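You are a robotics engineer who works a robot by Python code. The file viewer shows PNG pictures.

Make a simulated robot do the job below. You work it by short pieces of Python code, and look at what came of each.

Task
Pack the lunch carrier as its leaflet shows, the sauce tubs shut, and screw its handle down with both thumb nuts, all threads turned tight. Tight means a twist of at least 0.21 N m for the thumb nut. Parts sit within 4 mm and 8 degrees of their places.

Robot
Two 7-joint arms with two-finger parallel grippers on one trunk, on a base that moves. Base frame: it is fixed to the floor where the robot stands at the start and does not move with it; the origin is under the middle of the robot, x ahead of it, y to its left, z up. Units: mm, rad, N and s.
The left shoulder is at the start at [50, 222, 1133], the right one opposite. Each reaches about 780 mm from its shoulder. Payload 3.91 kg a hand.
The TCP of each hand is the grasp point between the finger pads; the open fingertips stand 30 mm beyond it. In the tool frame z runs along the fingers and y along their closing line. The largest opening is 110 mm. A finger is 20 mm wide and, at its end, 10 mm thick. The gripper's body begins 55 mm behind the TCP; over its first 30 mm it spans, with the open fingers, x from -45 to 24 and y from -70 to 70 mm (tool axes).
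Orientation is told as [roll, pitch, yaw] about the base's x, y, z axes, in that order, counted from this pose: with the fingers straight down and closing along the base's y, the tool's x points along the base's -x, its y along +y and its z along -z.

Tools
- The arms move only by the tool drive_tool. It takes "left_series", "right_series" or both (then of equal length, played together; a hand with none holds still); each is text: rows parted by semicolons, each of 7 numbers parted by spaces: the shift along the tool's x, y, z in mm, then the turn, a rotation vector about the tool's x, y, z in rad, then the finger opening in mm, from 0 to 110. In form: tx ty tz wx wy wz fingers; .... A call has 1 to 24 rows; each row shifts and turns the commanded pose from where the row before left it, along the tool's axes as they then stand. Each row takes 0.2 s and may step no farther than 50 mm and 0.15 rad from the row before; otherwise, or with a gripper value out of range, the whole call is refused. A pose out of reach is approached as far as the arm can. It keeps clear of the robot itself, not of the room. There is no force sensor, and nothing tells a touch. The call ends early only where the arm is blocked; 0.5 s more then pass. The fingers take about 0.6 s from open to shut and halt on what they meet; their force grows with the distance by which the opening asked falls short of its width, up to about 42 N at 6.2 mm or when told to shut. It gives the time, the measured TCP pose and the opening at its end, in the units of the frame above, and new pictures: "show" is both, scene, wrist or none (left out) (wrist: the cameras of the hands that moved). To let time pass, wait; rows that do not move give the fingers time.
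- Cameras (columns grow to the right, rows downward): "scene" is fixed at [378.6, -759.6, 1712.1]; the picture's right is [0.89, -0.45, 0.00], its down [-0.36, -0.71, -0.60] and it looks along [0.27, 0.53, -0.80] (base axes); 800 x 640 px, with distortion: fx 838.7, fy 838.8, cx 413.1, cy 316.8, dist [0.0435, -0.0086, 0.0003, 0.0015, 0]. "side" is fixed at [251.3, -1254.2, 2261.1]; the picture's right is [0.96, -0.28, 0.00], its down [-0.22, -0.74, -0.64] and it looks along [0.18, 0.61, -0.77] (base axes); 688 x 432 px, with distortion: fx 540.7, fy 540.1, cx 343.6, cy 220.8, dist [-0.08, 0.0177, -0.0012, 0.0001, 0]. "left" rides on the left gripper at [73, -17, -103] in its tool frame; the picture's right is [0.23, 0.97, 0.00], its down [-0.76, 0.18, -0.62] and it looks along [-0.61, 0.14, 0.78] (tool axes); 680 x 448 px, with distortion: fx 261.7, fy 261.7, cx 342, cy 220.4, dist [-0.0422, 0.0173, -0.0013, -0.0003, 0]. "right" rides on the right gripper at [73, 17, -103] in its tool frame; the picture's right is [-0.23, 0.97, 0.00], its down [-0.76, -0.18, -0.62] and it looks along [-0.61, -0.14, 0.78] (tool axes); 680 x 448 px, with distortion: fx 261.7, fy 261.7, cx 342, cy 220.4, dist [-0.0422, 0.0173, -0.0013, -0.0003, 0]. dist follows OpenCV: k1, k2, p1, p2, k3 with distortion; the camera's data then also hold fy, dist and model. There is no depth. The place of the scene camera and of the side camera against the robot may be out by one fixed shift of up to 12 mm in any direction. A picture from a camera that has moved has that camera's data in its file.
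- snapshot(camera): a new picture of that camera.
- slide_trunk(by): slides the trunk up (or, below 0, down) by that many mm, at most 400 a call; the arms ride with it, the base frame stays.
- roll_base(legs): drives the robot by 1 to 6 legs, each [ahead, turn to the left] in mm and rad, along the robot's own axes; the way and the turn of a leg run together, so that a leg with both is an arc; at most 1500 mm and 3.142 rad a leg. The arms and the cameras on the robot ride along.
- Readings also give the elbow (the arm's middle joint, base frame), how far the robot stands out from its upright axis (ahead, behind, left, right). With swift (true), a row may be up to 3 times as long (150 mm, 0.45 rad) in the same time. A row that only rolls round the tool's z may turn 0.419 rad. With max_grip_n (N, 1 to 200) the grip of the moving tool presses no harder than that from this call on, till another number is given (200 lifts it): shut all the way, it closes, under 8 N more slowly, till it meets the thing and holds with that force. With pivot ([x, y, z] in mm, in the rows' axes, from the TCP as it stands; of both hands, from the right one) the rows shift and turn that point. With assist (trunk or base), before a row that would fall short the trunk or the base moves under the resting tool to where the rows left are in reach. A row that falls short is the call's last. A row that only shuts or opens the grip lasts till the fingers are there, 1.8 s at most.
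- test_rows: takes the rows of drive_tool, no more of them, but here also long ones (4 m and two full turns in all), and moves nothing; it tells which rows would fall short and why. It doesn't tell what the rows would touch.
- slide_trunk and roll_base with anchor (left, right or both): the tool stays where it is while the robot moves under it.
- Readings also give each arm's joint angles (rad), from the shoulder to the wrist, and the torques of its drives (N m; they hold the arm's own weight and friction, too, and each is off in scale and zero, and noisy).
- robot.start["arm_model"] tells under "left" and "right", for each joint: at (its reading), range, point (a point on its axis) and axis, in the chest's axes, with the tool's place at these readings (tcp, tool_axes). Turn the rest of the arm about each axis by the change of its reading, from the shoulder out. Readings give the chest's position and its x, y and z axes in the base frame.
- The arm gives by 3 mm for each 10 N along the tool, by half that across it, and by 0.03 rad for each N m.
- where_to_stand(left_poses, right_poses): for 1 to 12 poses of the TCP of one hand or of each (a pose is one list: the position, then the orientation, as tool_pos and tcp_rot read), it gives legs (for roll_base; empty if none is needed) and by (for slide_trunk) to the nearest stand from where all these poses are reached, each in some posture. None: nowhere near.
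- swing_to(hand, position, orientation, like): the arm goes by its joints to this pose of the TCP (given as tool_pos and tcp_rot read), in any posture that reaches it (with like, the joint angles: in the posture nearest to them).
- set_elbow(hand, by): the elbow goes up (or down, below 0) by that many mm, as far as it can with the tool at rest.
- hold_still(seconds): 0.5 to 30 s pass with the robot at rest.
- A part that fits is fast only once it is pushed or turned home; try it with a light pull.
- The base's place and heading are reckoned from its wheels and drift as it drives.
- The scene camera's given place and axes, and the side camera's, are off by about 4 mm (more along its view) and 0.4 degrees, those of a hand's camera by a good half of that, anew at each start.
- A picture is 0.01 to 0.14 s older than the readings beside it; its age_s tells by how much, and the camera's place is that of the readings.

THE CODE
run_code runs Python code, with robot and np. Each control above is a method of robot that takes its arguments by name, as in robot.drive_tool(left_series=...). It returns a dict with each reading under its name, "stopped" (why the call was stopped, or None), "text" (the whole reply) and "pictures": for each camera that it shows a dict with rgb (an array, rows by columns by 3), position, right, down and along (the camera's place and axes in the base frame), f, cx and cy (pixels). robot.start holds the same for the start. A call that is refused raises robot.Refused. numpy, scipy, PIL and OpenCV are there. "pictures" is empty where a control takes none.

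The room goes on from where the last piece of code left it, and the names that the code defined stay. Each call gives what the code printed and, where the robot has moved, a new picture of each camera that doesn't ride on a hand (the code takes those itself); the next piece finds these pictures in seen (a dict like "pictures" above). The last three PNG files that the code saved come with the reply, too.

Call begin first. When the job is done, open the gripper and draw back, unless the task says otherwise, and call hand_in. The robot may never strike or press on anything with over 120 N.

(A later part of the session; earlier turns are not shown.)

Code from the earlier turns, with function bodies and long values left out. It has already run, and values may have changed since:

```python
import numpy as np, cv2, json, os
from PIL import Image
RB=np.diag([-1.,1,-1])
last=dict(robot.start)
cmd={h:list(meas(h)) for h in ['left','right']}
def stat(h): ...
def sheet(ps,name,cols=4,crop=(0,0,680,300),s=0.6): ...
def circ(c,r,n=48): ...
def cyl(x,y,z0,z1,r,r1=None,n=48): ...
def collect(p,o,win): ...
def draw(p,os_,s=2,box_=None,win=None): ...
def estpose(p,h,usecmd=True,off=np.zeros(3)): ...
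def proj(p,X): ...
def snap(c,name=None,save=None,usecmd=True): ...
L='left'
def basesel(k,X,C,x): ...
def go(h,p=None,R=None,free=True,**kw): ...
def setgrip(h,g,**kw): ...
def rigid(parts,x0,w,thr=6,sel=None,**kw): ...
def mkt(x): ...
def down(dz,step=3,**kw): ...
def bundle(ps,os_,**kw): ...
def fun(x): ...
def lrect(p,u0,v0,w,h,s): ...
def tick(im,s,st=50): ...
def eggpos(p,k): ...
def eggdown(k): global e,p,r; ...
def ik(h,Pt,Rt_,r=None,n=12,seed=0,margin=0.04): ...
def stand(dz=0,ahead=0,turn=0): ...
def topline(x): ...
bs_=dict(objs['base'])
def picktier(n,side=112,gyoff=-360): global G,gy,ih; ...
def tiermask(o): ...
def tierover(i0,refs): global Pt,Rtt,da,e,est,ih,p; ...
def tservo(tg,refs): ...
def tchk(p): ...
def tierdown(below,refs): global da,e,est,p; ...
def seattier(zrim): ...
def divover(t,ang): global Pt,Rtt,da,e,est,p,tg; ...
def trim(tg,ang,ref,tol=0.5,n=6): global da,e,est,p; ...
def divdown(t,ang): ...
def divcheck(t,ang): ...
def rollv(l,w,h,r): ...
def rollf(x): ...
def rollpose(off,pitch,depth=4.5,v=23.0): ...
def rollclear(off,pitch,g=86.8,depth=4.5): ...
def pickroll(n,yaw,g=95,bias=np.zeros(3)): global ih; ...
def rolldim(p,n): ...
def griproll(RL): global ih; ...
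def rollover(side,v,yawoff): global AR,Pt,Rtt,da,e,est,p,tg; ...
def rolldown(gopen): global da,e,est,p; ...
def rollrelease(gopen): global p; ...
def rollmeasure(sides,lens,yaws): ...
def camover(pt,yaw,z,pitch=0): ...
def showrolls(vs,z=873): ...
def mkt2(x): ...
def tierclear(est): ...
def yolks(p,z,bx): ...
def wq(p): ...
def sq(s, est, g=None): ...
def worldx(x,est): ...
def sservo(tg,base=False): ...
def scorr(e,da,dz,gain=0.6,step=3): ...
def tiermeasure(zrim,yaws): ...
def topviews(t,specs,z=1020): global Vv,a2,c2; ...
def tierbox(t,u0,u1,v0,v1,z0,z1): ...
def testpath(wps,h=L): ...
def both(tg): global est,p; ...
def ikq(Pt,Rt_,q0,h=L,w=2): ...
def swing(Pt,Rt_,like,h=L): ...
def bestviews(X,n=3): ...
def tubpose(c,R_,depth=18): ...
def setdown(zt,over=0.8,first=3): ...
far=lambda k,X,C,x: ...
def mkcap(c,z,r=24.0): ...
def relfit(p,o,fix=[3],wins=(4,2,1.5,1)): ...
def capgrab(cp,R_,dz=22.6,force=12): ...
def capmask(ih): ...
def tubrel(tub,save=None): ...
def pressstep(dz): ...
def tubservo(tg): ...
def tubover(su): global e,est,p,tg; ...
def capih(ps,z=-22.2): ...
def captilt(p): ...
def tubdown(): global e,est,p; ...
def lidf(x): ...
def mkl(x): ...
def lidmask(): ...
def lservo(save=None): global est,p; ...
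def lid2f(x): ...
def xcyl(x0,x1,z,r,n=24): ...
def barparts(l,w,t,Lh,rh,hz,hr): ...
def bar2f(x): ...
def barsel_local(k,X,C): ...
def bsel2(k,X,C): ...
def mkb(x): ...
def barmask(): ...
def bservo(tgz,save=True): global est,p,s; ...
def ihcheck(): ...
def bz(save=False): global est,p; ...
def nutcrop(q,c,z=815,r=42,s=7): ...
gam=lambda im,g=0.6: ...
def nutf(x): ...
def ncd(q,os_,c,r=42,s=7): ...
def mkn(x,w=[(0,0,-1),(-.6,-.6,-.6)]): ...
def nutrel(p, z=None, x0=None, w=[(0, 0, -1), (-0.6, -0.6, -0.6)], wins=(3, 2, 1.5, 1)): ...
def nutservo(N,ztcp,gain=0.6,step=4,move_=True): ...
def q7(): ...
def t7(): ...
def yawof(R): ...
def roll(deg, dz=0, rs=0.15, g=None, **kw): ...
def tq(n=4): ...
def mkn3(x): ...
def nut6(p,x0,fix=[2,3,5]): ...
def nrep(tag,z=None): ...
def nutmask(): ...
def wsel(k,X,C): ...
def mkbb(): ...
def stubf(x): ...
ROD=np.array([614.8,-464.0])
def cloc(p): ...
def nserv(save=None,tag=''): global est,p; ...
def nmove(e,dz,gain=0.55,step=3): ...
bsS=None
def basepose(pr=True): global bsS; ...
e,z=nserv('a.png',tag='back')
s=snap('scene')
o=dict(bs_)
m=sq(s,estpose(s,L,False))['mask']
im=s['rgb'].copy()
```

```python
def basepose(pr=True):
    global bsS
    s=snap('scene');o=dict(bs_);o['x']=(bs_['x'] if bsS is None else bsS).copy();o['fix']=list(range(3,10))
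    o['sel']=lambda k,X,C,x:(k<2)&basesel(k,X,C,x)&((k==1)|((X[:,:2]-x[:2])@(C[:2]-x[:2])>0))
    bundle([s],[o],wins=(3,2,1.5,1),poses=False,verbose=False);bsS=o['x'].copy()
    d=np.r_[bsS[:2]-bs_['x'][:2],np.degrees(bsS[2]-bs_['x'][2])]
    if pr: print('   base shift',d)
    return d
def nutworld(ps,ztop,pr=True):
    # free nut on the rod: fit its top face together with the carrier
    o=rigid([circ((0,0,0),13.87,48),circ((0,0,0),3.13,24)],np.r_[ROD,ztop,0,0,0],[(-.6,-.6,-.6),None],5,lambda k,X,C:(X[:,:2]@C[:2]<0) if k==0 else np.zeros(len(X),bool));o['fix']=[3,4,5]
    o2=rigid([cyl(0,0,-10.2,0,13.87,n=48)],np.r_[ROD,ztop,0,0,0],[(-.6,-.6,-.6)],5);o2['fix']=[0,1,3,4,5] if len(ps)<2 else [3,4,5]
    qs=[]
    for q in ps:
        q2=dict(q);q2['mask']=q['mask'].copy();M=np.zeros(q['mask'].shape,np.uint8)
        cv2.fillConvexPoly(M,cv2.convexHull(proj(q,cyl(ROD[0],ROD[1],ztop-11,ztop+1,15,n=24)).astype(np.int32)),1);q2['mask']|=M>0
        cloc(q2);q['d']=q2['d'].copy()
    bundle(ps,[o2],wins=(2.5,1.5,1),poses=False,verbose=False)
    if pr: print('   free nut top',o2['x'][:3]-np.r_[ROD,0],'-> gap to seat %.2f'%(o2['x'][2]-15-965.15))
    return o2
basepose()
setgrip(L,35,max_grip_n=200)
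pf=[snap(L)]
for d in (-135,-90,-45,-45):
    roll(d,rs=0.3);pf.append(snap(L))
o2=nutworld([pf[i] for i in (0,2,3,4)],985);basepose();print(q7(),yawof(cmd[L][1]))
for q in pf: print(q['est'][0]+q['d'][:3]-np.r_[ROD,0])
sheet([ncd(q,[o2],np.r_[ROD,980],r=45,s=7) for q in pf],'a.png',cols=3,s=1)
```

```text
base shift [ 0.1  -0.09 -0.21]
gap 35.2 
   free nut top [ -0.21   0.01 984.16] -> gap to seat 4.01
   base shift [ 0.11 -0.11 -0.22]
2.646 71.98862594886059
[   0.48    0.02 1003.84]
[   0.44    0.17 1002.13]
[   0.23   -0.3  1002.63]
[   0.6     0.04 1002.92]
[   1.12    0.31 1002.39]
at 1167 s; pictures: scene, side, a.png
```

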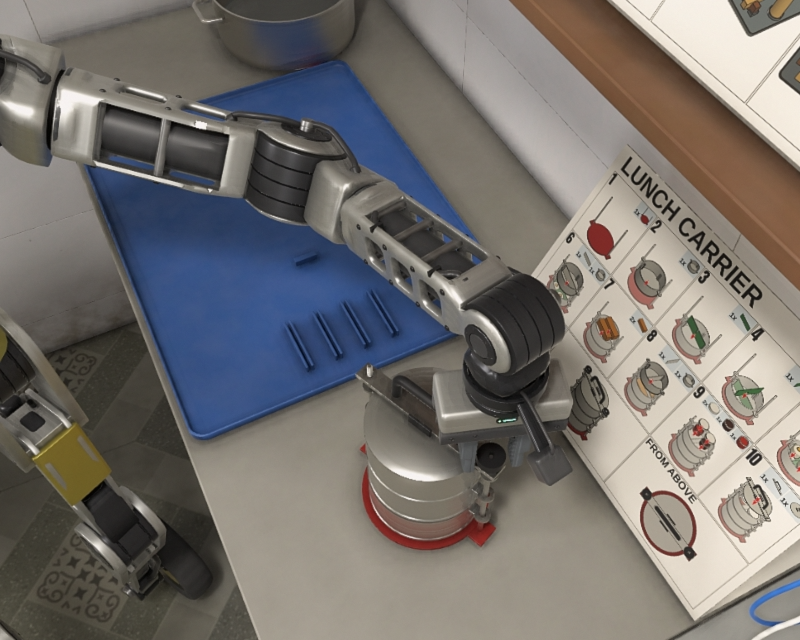

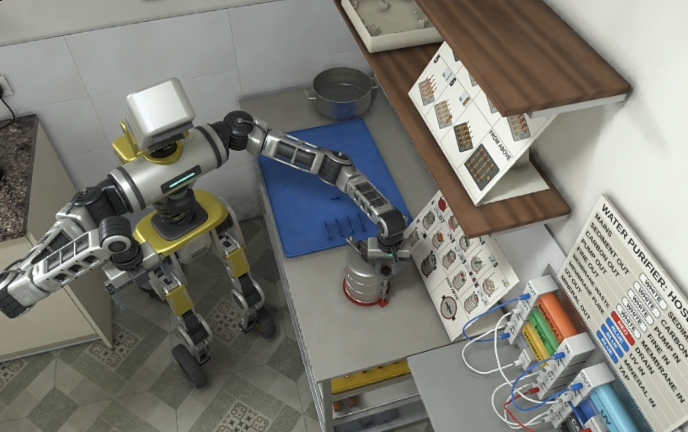

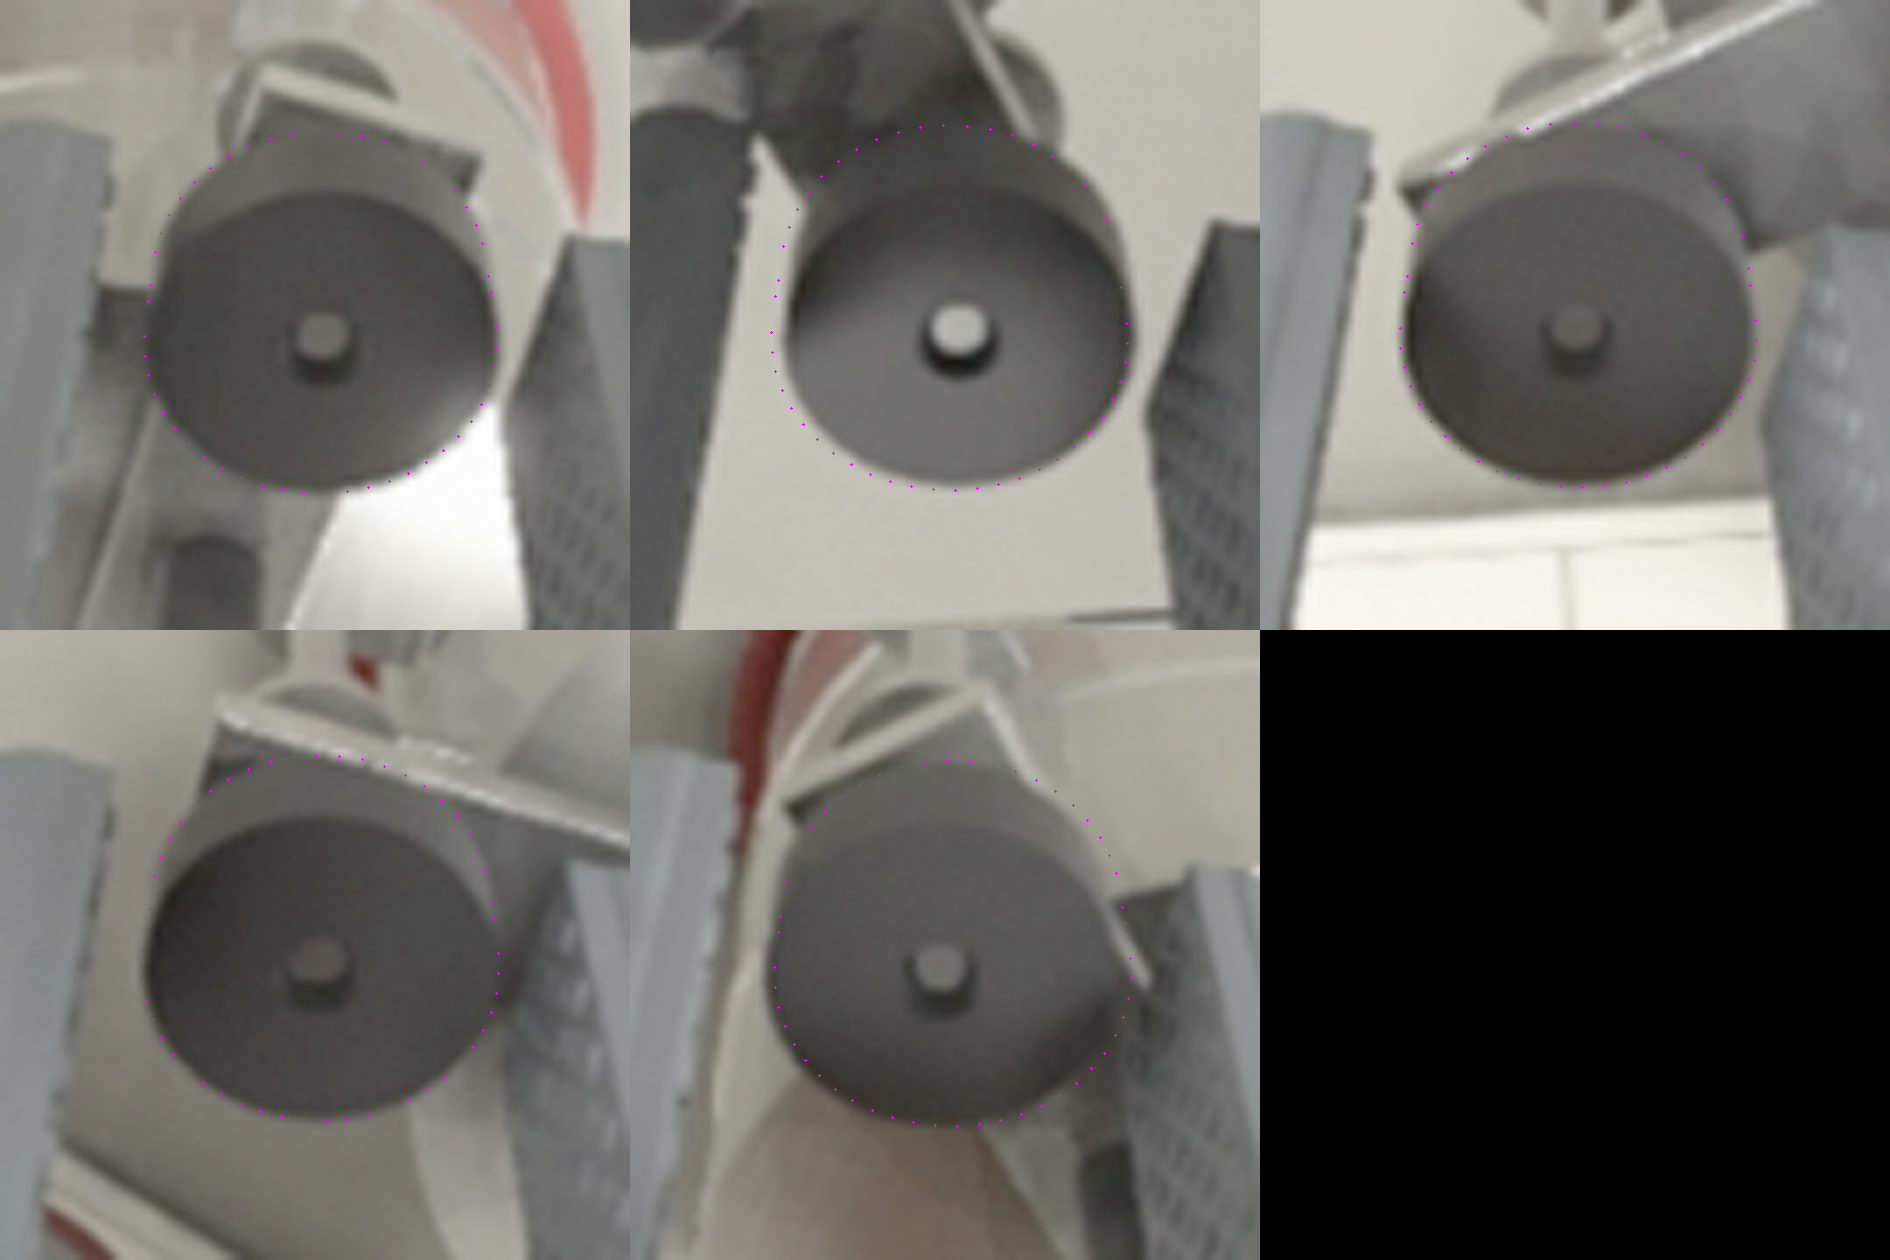

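```python
ROD=np.array([614.6,-464.0]);ZT=984.2;turned=265;T0=-0.17
def nutxy(p,z):
    o=rigid([cyl(0,0,-10.2,0,13.87,n=48)],np.r_[0,0,z,0,0,0],[(-.6,-.6,-.6)],5);return relfit(wq(p),o,fix=[2,3,4,5],wins=(3,2,1.5,1))['x'][:2]
def maskn(p,zt):
    M=np.zeros(p['mask'].shape,np.uint8)
    cv2.fillConvexPoly(M,cv2.convexHull(proj(p,cyl(ROD[0],ROD[1],zt-11,zt+1,15,n=24)).astype(np.int32)),1);p['mask']=p['mask']|(M>0);return p
def centre(n=3,tol=0.35,dzn=18.4):
    for i in range(n+1):
        p=snap(L);est=cloc(maskn(dict(p),ZT));zr=ZT-est[0][2];xy=nutxy(p,zr)
        print('   nut in hand',xy,'%.2f'%zr)
        if (np.abs(xy).max()<tol and abs(zr+dzn)<0.6) or i==n: break
        go(L,cmd[L][0]+0.5*(est[1]@RB)@np.r_[xy,0]*[1,1,0]+[0,0,0.7*(zr+dzn)],free=False,quiet=True)
    return xy,zr
def stroke(total,chunk,pitch=1.0,lim=0.1):
    global turned,ZT
    done=0;T=[]
    while done<total-1e-6:
        d=min(chunk,total-done);roll(d,dz=pitch*d/360,rs=0.13);done+=d;turned+=d;ZT-=pitch*d/360;t=t7();T.append(t)
        if abs(t-T0)>lim:
            t=tq(3)[6]
            if abs(t-T0)>lim*0.7: print('   torque up',T,t);return done,True
    print('   t7',T,'shoulder',last['left_joint torques'][0],'gap',last['left_finger_gap']);return done,False
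def release_back(back=315,views=(225,45,45)):
    setgrip(L,35,max_grip_n=200);pf=[snap(L)]
    for d in views: roll(-d,rs=0.33);pf.append(snap(L))
    return pf
centre();setgrip(L,0,max_grip_n=12);down(0.8,step=1)
print(stroke(315,45));down(-0.8,step=1);basepose()
pf=release_back();o2=nutworld(pf,ZT);print('expected',ZT,'turned',turned)
sheet([ncd(q,[o2],np.r_[ROD,980],r=45,s=7) for q in pf],'a.png',cols=2,s=1)
```

```text
nut in hand [-0.28  0.18] -18.22
gap 25.3 
Traceback (most recent call last):
  File "code204", line 28, in <module>
    centre();setgrip(L,0,max_grip_n=12);down(0.8,step=1)
                                        ~~~~^^^^^^^^^^^^
  File "code40", line 13, in down
    def down(dz,step=3,**kw): sgo(cmd[L][0]-[0,0,dz],free=False,step=step,quiet=True,**kw)
                              ~~~^^^^^^^^^^^^^^^^^^^^^^^^^^^^^^^^^^^^^^^^^^^^^^^^^^^^^^^^^
  File "code35", line 12, in sgo
    assert c[1]>=minc,c
           ^^^^^^^^^^
AssertionError: ('f1', np.float64(-5.0))
at 1168 s; pictures: scene, side
```

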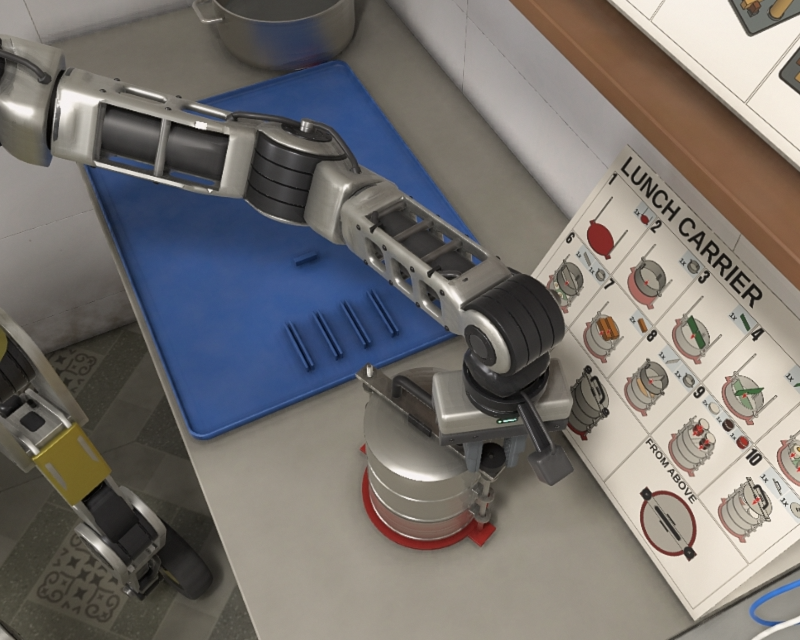

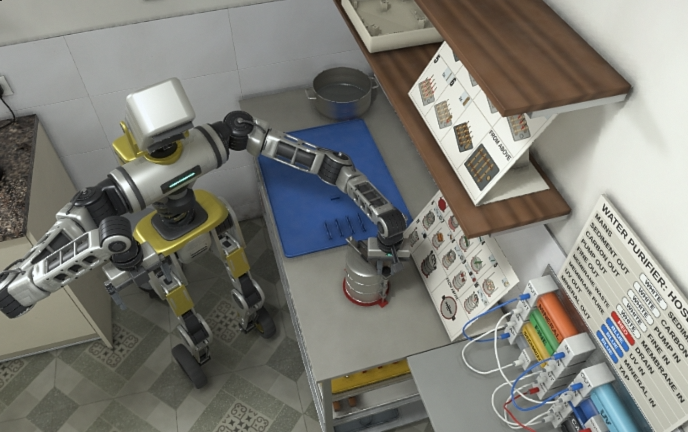

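```python
def dn(dz,step=1): go(L,cmd[L][0]-[0,0,dz],free=False,quiet=True,step=step)
dn(0.8)
print(stroke(315,45));dn(-0.8);basepose()
pf=release_back();o2=nutworld(pf,ZT);print('expected',ZT,'turned',turned)
sheet([ncd(q,[o2],np.r_[ROD,980],r=45,s=7) for q in pf],'a.png',cols=2,s=1)
```

```text
t7 [-0.2, -0.21, -0.23, -0.19, -0.19, -0.18, -0.26] shoulder 14.3 gap 25.9
(315, False)
   base shift [ 0.08 -0.06 -0.25]
gap 34.4 
   free nut top [  1.04   0.29 983.33] -> gap to seat 3.18
expected 983.325 turned 580
at 1186 s; pictures: scene, side, a.png
```

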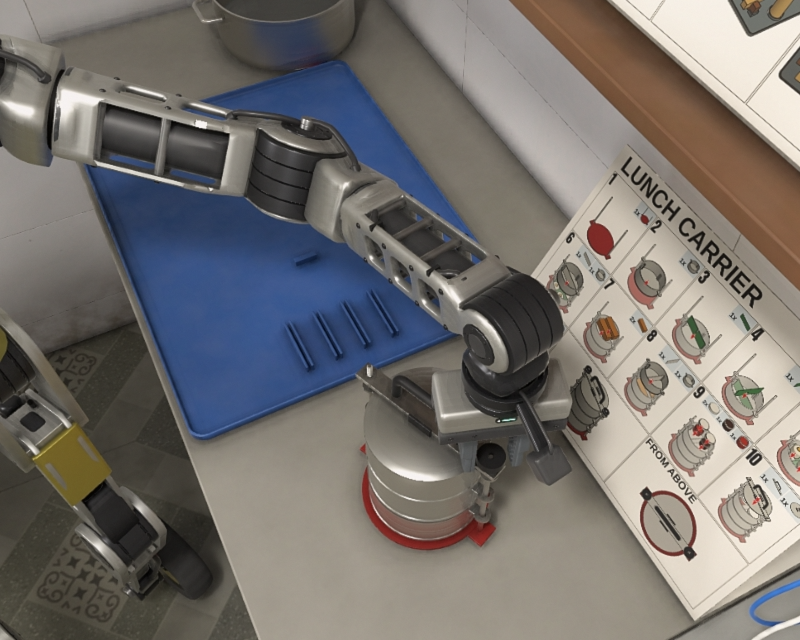

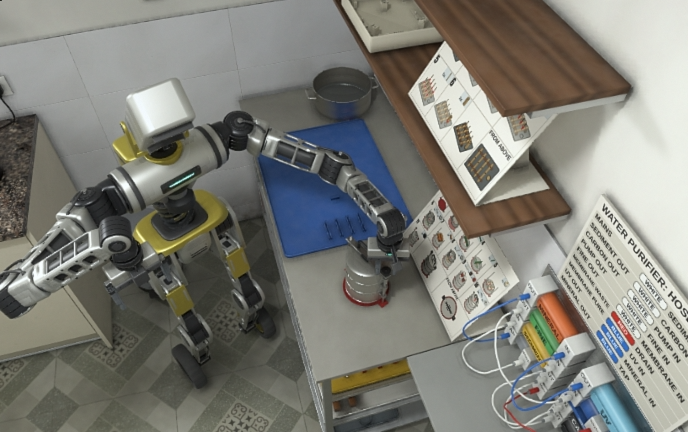

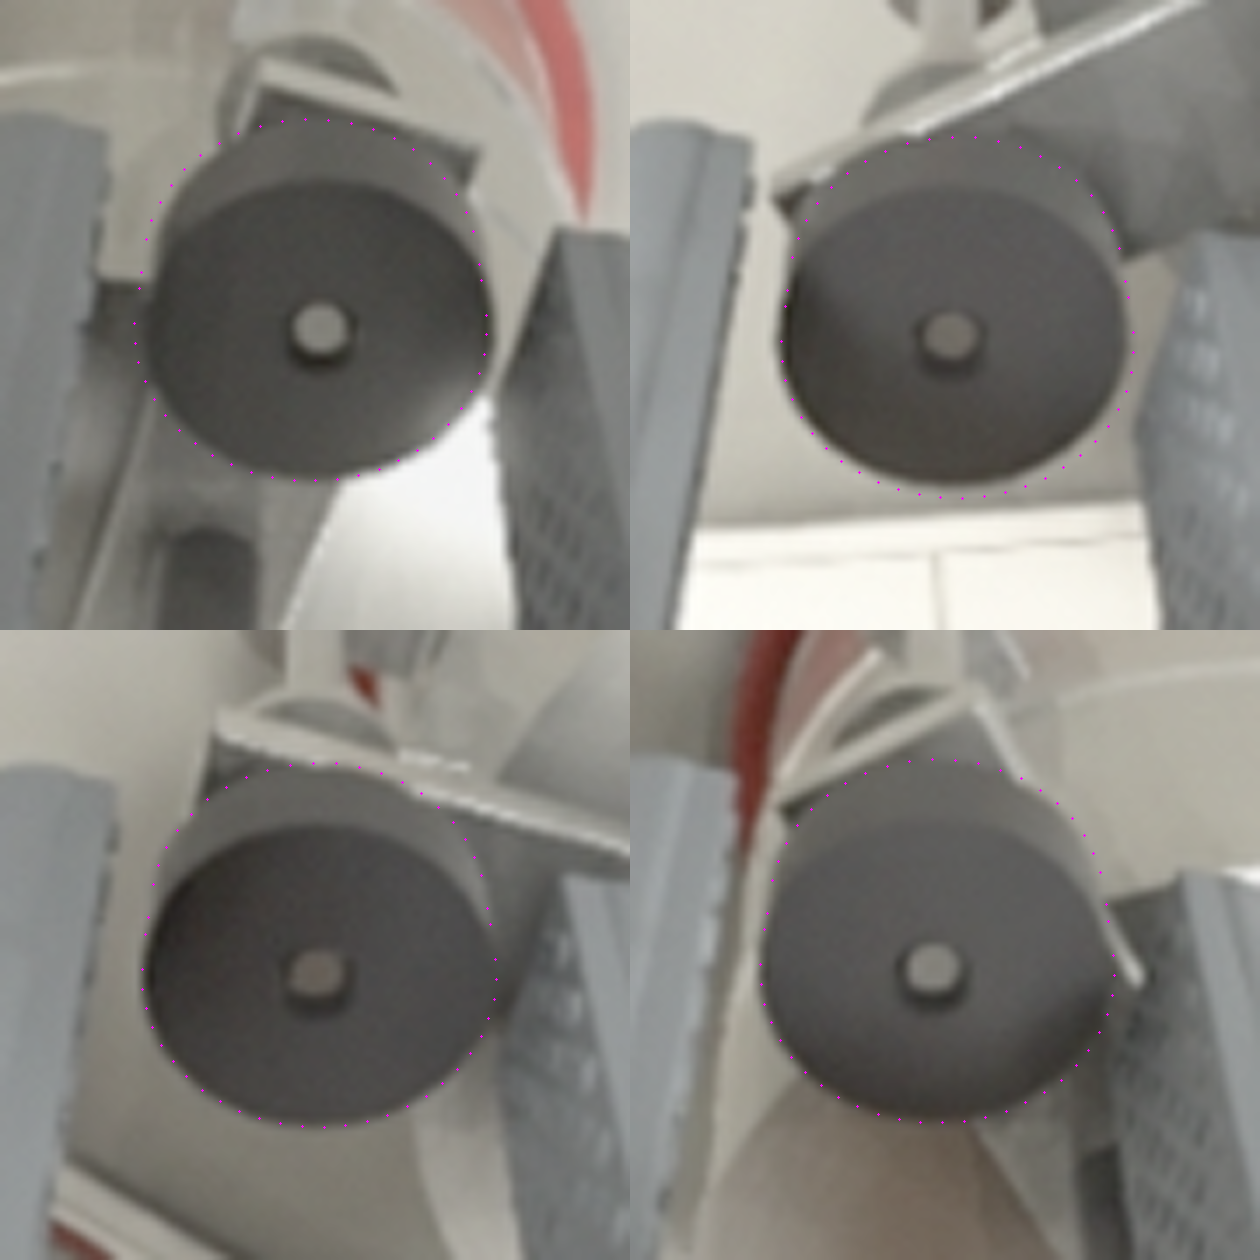

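```python
ims=[]
for k in range(2):
    centre();setgrip(L,0,max_grip_n=12);dn(0.8)
    r_=stroke(315,45 if k==0 else 22.5,lim=0.12);print(r_)
    if r_[1]: break
    dn(-0.8);basepose()
    pf=release_back();o2=nutworld(pf,ZT);print('expected',ZT,'turned',turned)
    ims+=[ncd(q,[],np.r_[ROD,980],r=45,s=7) for q in (pf[0],pf[2],pf[3])]
sheet(ims,'a.png',cols=3,s=1)
```

```text
nut in hand [-0.46  0.12] -19.67
   nut in hand [-0.27  0.1 ] -18.98
gap 25.3 
   t7 [-0.23, -0.2, -0.17, -0.17, -0.23, -0.2, -0.2] shoulder 14.68 gap 25.3
(315, False)
   base shift [ 0.06 -0.03 -0.26]
gap 34.3 
   free nut top [  0.15  -0.05 982.06] -> gap to seat 1.91
expected 982.45 turned 895
   nut in hand [-0.6  -0.25] -19.18
   nut in hand [-0.44  0.14] -19.09
   nut in hand [0.13 0.04] -18.50
gap 25.6 
   t7 [-0.19, -0.19, -0.22, -0.22, -0.2, -0.23, -0.18, -0.21, -0.22, -0.19, -0.23, -0.24, -0.19, -0.22] shoulder 14.52 gap 25.6
(315.0, False)
   base shift [ 0.18 -0.31 -0.44]
gap 34.1 
   free nut top [ -0.02  -0.12 981.12] -> gap to seat 0.97
expected 981.575 turned 1210.0
at 1231 s; pictures: scene, side, a.png
```

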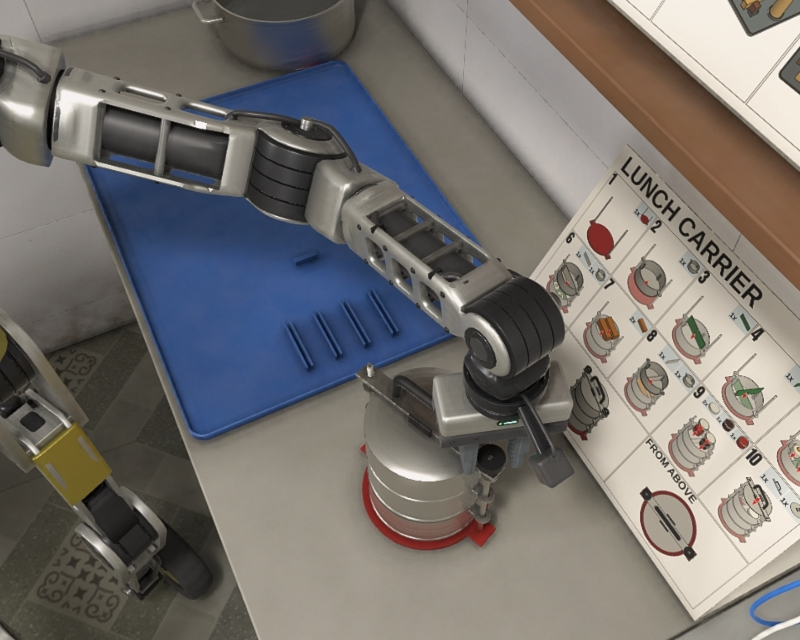

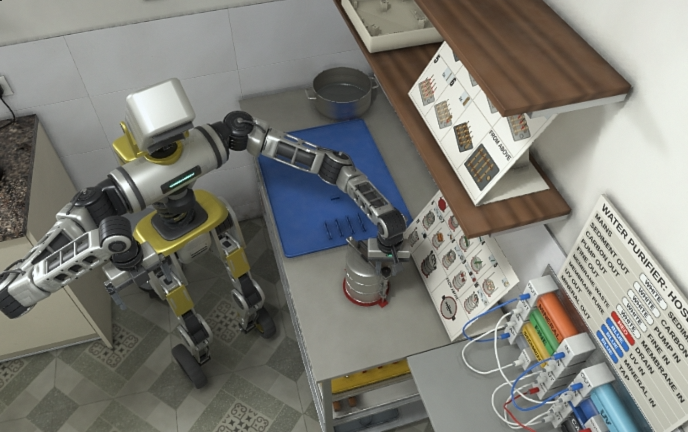

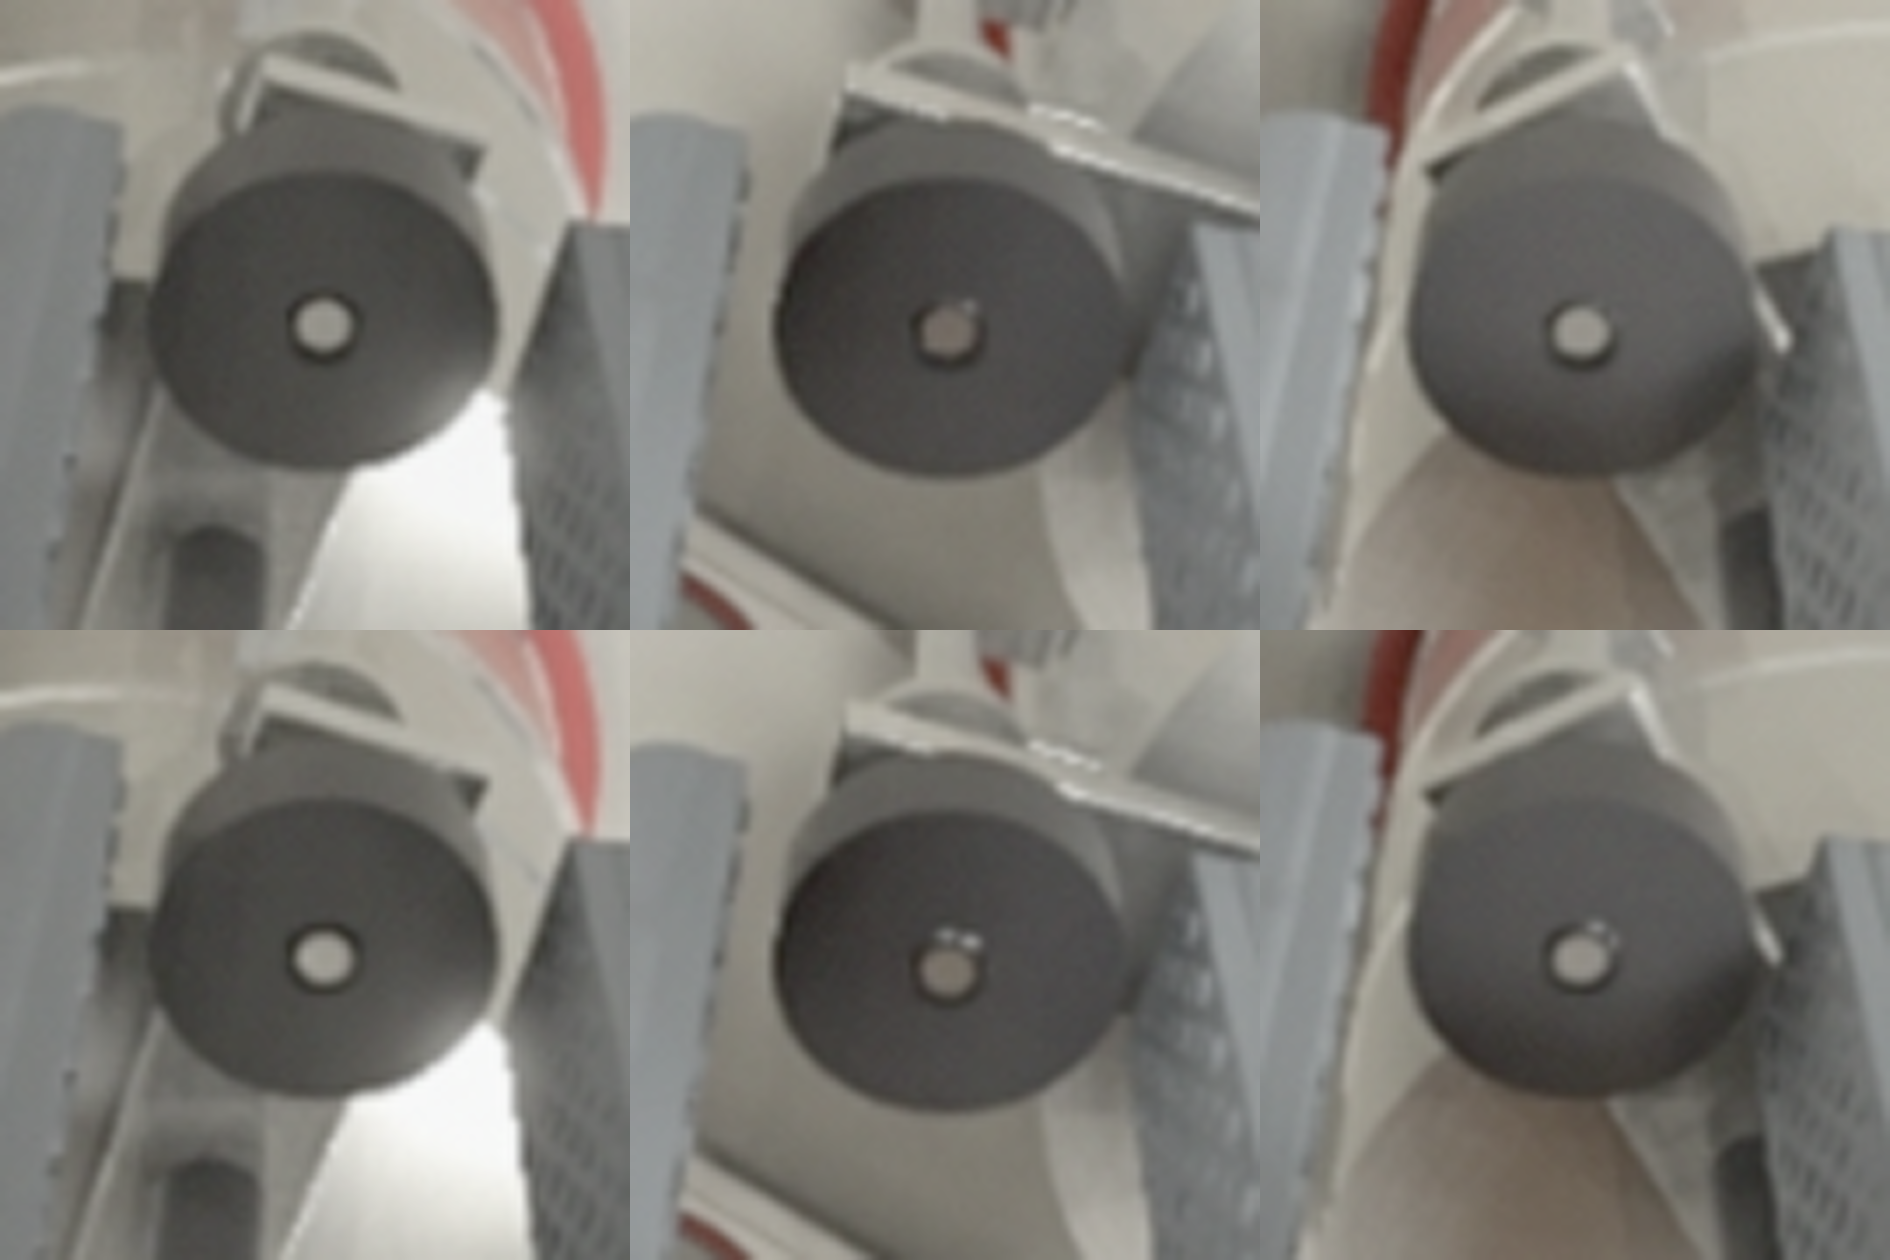

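```python
ZT=981.35;T0=-0.205
for k in range(2):
    centre();setgrip(L,0,max_grip_n=12);dn(0.8)
    r_=stroke(315,7.5,lim=0.085);print(r_,'turned',turned,'ZT',ZT);basepose()
    if r_[1]: break
    dn(-0.8)
    pf=release_back();o2=nutworld(pf,ZT);print('expected',ZT,'turned',turned)
print(q7(),tq(4),last['left_finger_gap'])
```

```text
nut in hand [0.27 0.54] -19.00
   nut in hand [ 0.56 -0.78] -19.03
   nut in hand [-0.21  0.15] -18.43
gap 25.1 
   t7 [-0.21, -0.2, -0.19, -0.2, -0.21, -0.21, -0.2, -0.21, -0.15, -0.18, -0.2, -0.21, -0.23, -0.2, -0.19, -0.19, -0.23, -0.14, -0.19, -0.2, -0.24, -0.2, -0.2, -0.23, -0.22, -0.19, -0.17, -0.19, -0.23, -0.2, -0.21, -0.16, -0.21, -0.17, -0.19, -0.22, -0.22, -0.27, -0.16, -0.2, -0.23, -0.2] shoulder 14.85 gap 25.5
(315.0, False) turned 1525.0 ZT 980.4749999999984
   base shift [ 0.3  -0.13 -0.28]
gap 34.5 
   free nut top [  0.25  -0.1  980.  ] -> gap to seat -0.15
expected 980.4749999999984 turned 1525.0
   nut in hand [-0.2   0.18] -18.97
gap 25.6 
   t7 [-0.18, -0.21, -0.21, -0.21, -0.18, -0.15, -0.2, -0.23, -0.22, -0.23, -0.21, -0.2, -0.22, -0.22, -0.24, -0.18, -0.22, -0.22, -0.23, -0.21, -0.22, -0.22, -0.26, -0.23, -0.18, -0.2, -0.23, -0.23, -0.2, -0.15, -0.22, -0.19, -0.16, -0.25, -0.21, -0.21, -0.24, -0.1, -0.25, -0.18, -0.17, -0.21] shoulder 17.45 gap 25.5
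(315.0, False) turned 1840.0 ZT 979.5999999999968
   base shift [ 0.54 -0.22 -0.22]
gap 34.6 
   free nut top [  0.26   0.36 977.7 ] -> gap to seat -2.45
expected 979.5999999999968 turned 1840.0
2.656 [13.33  1.65  5.22  1.62  0.24 -0.37 -0.15] 34.2
at 1311 s; pictures: scene, side
```

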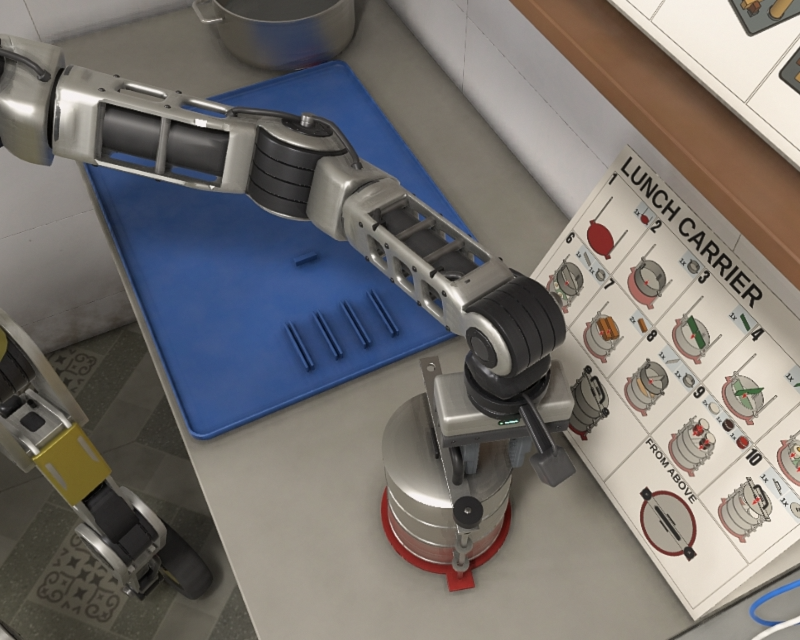

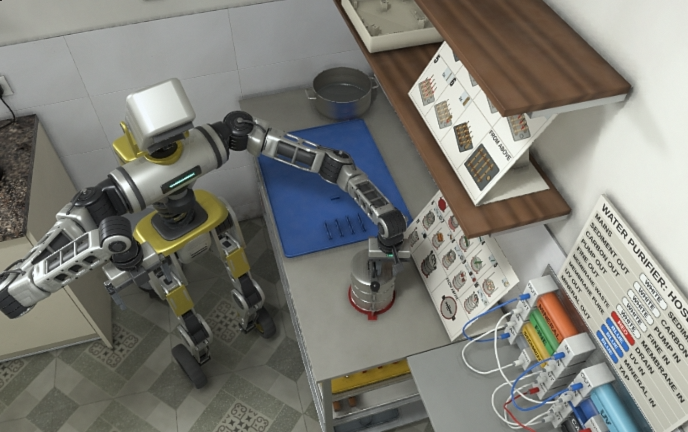

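```python
s=snap('scene','mishap_s');p=snap(L,'mishap_w');sd=snap('side')
pfm=pf
sheet([cv2.resize(q['rgb'][0:290,180:520],None,fx=2.8,fy=2.8,interpolation=cv2.INTER_CUBIC) for q in pf],'a.png',cols=2,s=1)
Image.fromarray(cv2.resize(s['rgb'][340:610,360:590],None,fx=6,fy=6,interpolation=cv2.INTER_CUBIC)).save('b.png')
Image.fromarray(cv2.resize(p['rgb'][:320],None,fx=2.8,fy=2.8,interpolation=cv2.INTER_CUBIC)).save('c.png')
for q in pf: print(q['est'][0]-q['cmd'][L][0],q['q'][L])
stat(L)
```

```text
[-0.41  0.49  1.58] [ 1.35  0.72 -1.28  1.05  1.36 -1.61 -2.79]
[-0.88  0.88  1.49] [ 1.25  0.69 -1.06  1.06  1.21 -1.71  1.11]
[0.61 1.19 2.84] [ 1.21  0.67 -0.99  1.05  1.15 -1.73  1.88]
[-0.51  0.51  1.44] [ 1.19  0.65 -0.94  1.04  1.11 -1.75  2.66]
left t=1311 pos [ 615.8 -463.3  999. ] rpy [-0.06  0.11 71.85] gap 34.2 err [-0.99  1.04  2.42] rerr [-0.13 -0.02 -0.14] q [ 1.19  0.65 -0.94  1.05  1.11 -1.75  2.66]
at 1311 s; pictures: a.png, b.png, c.png
```

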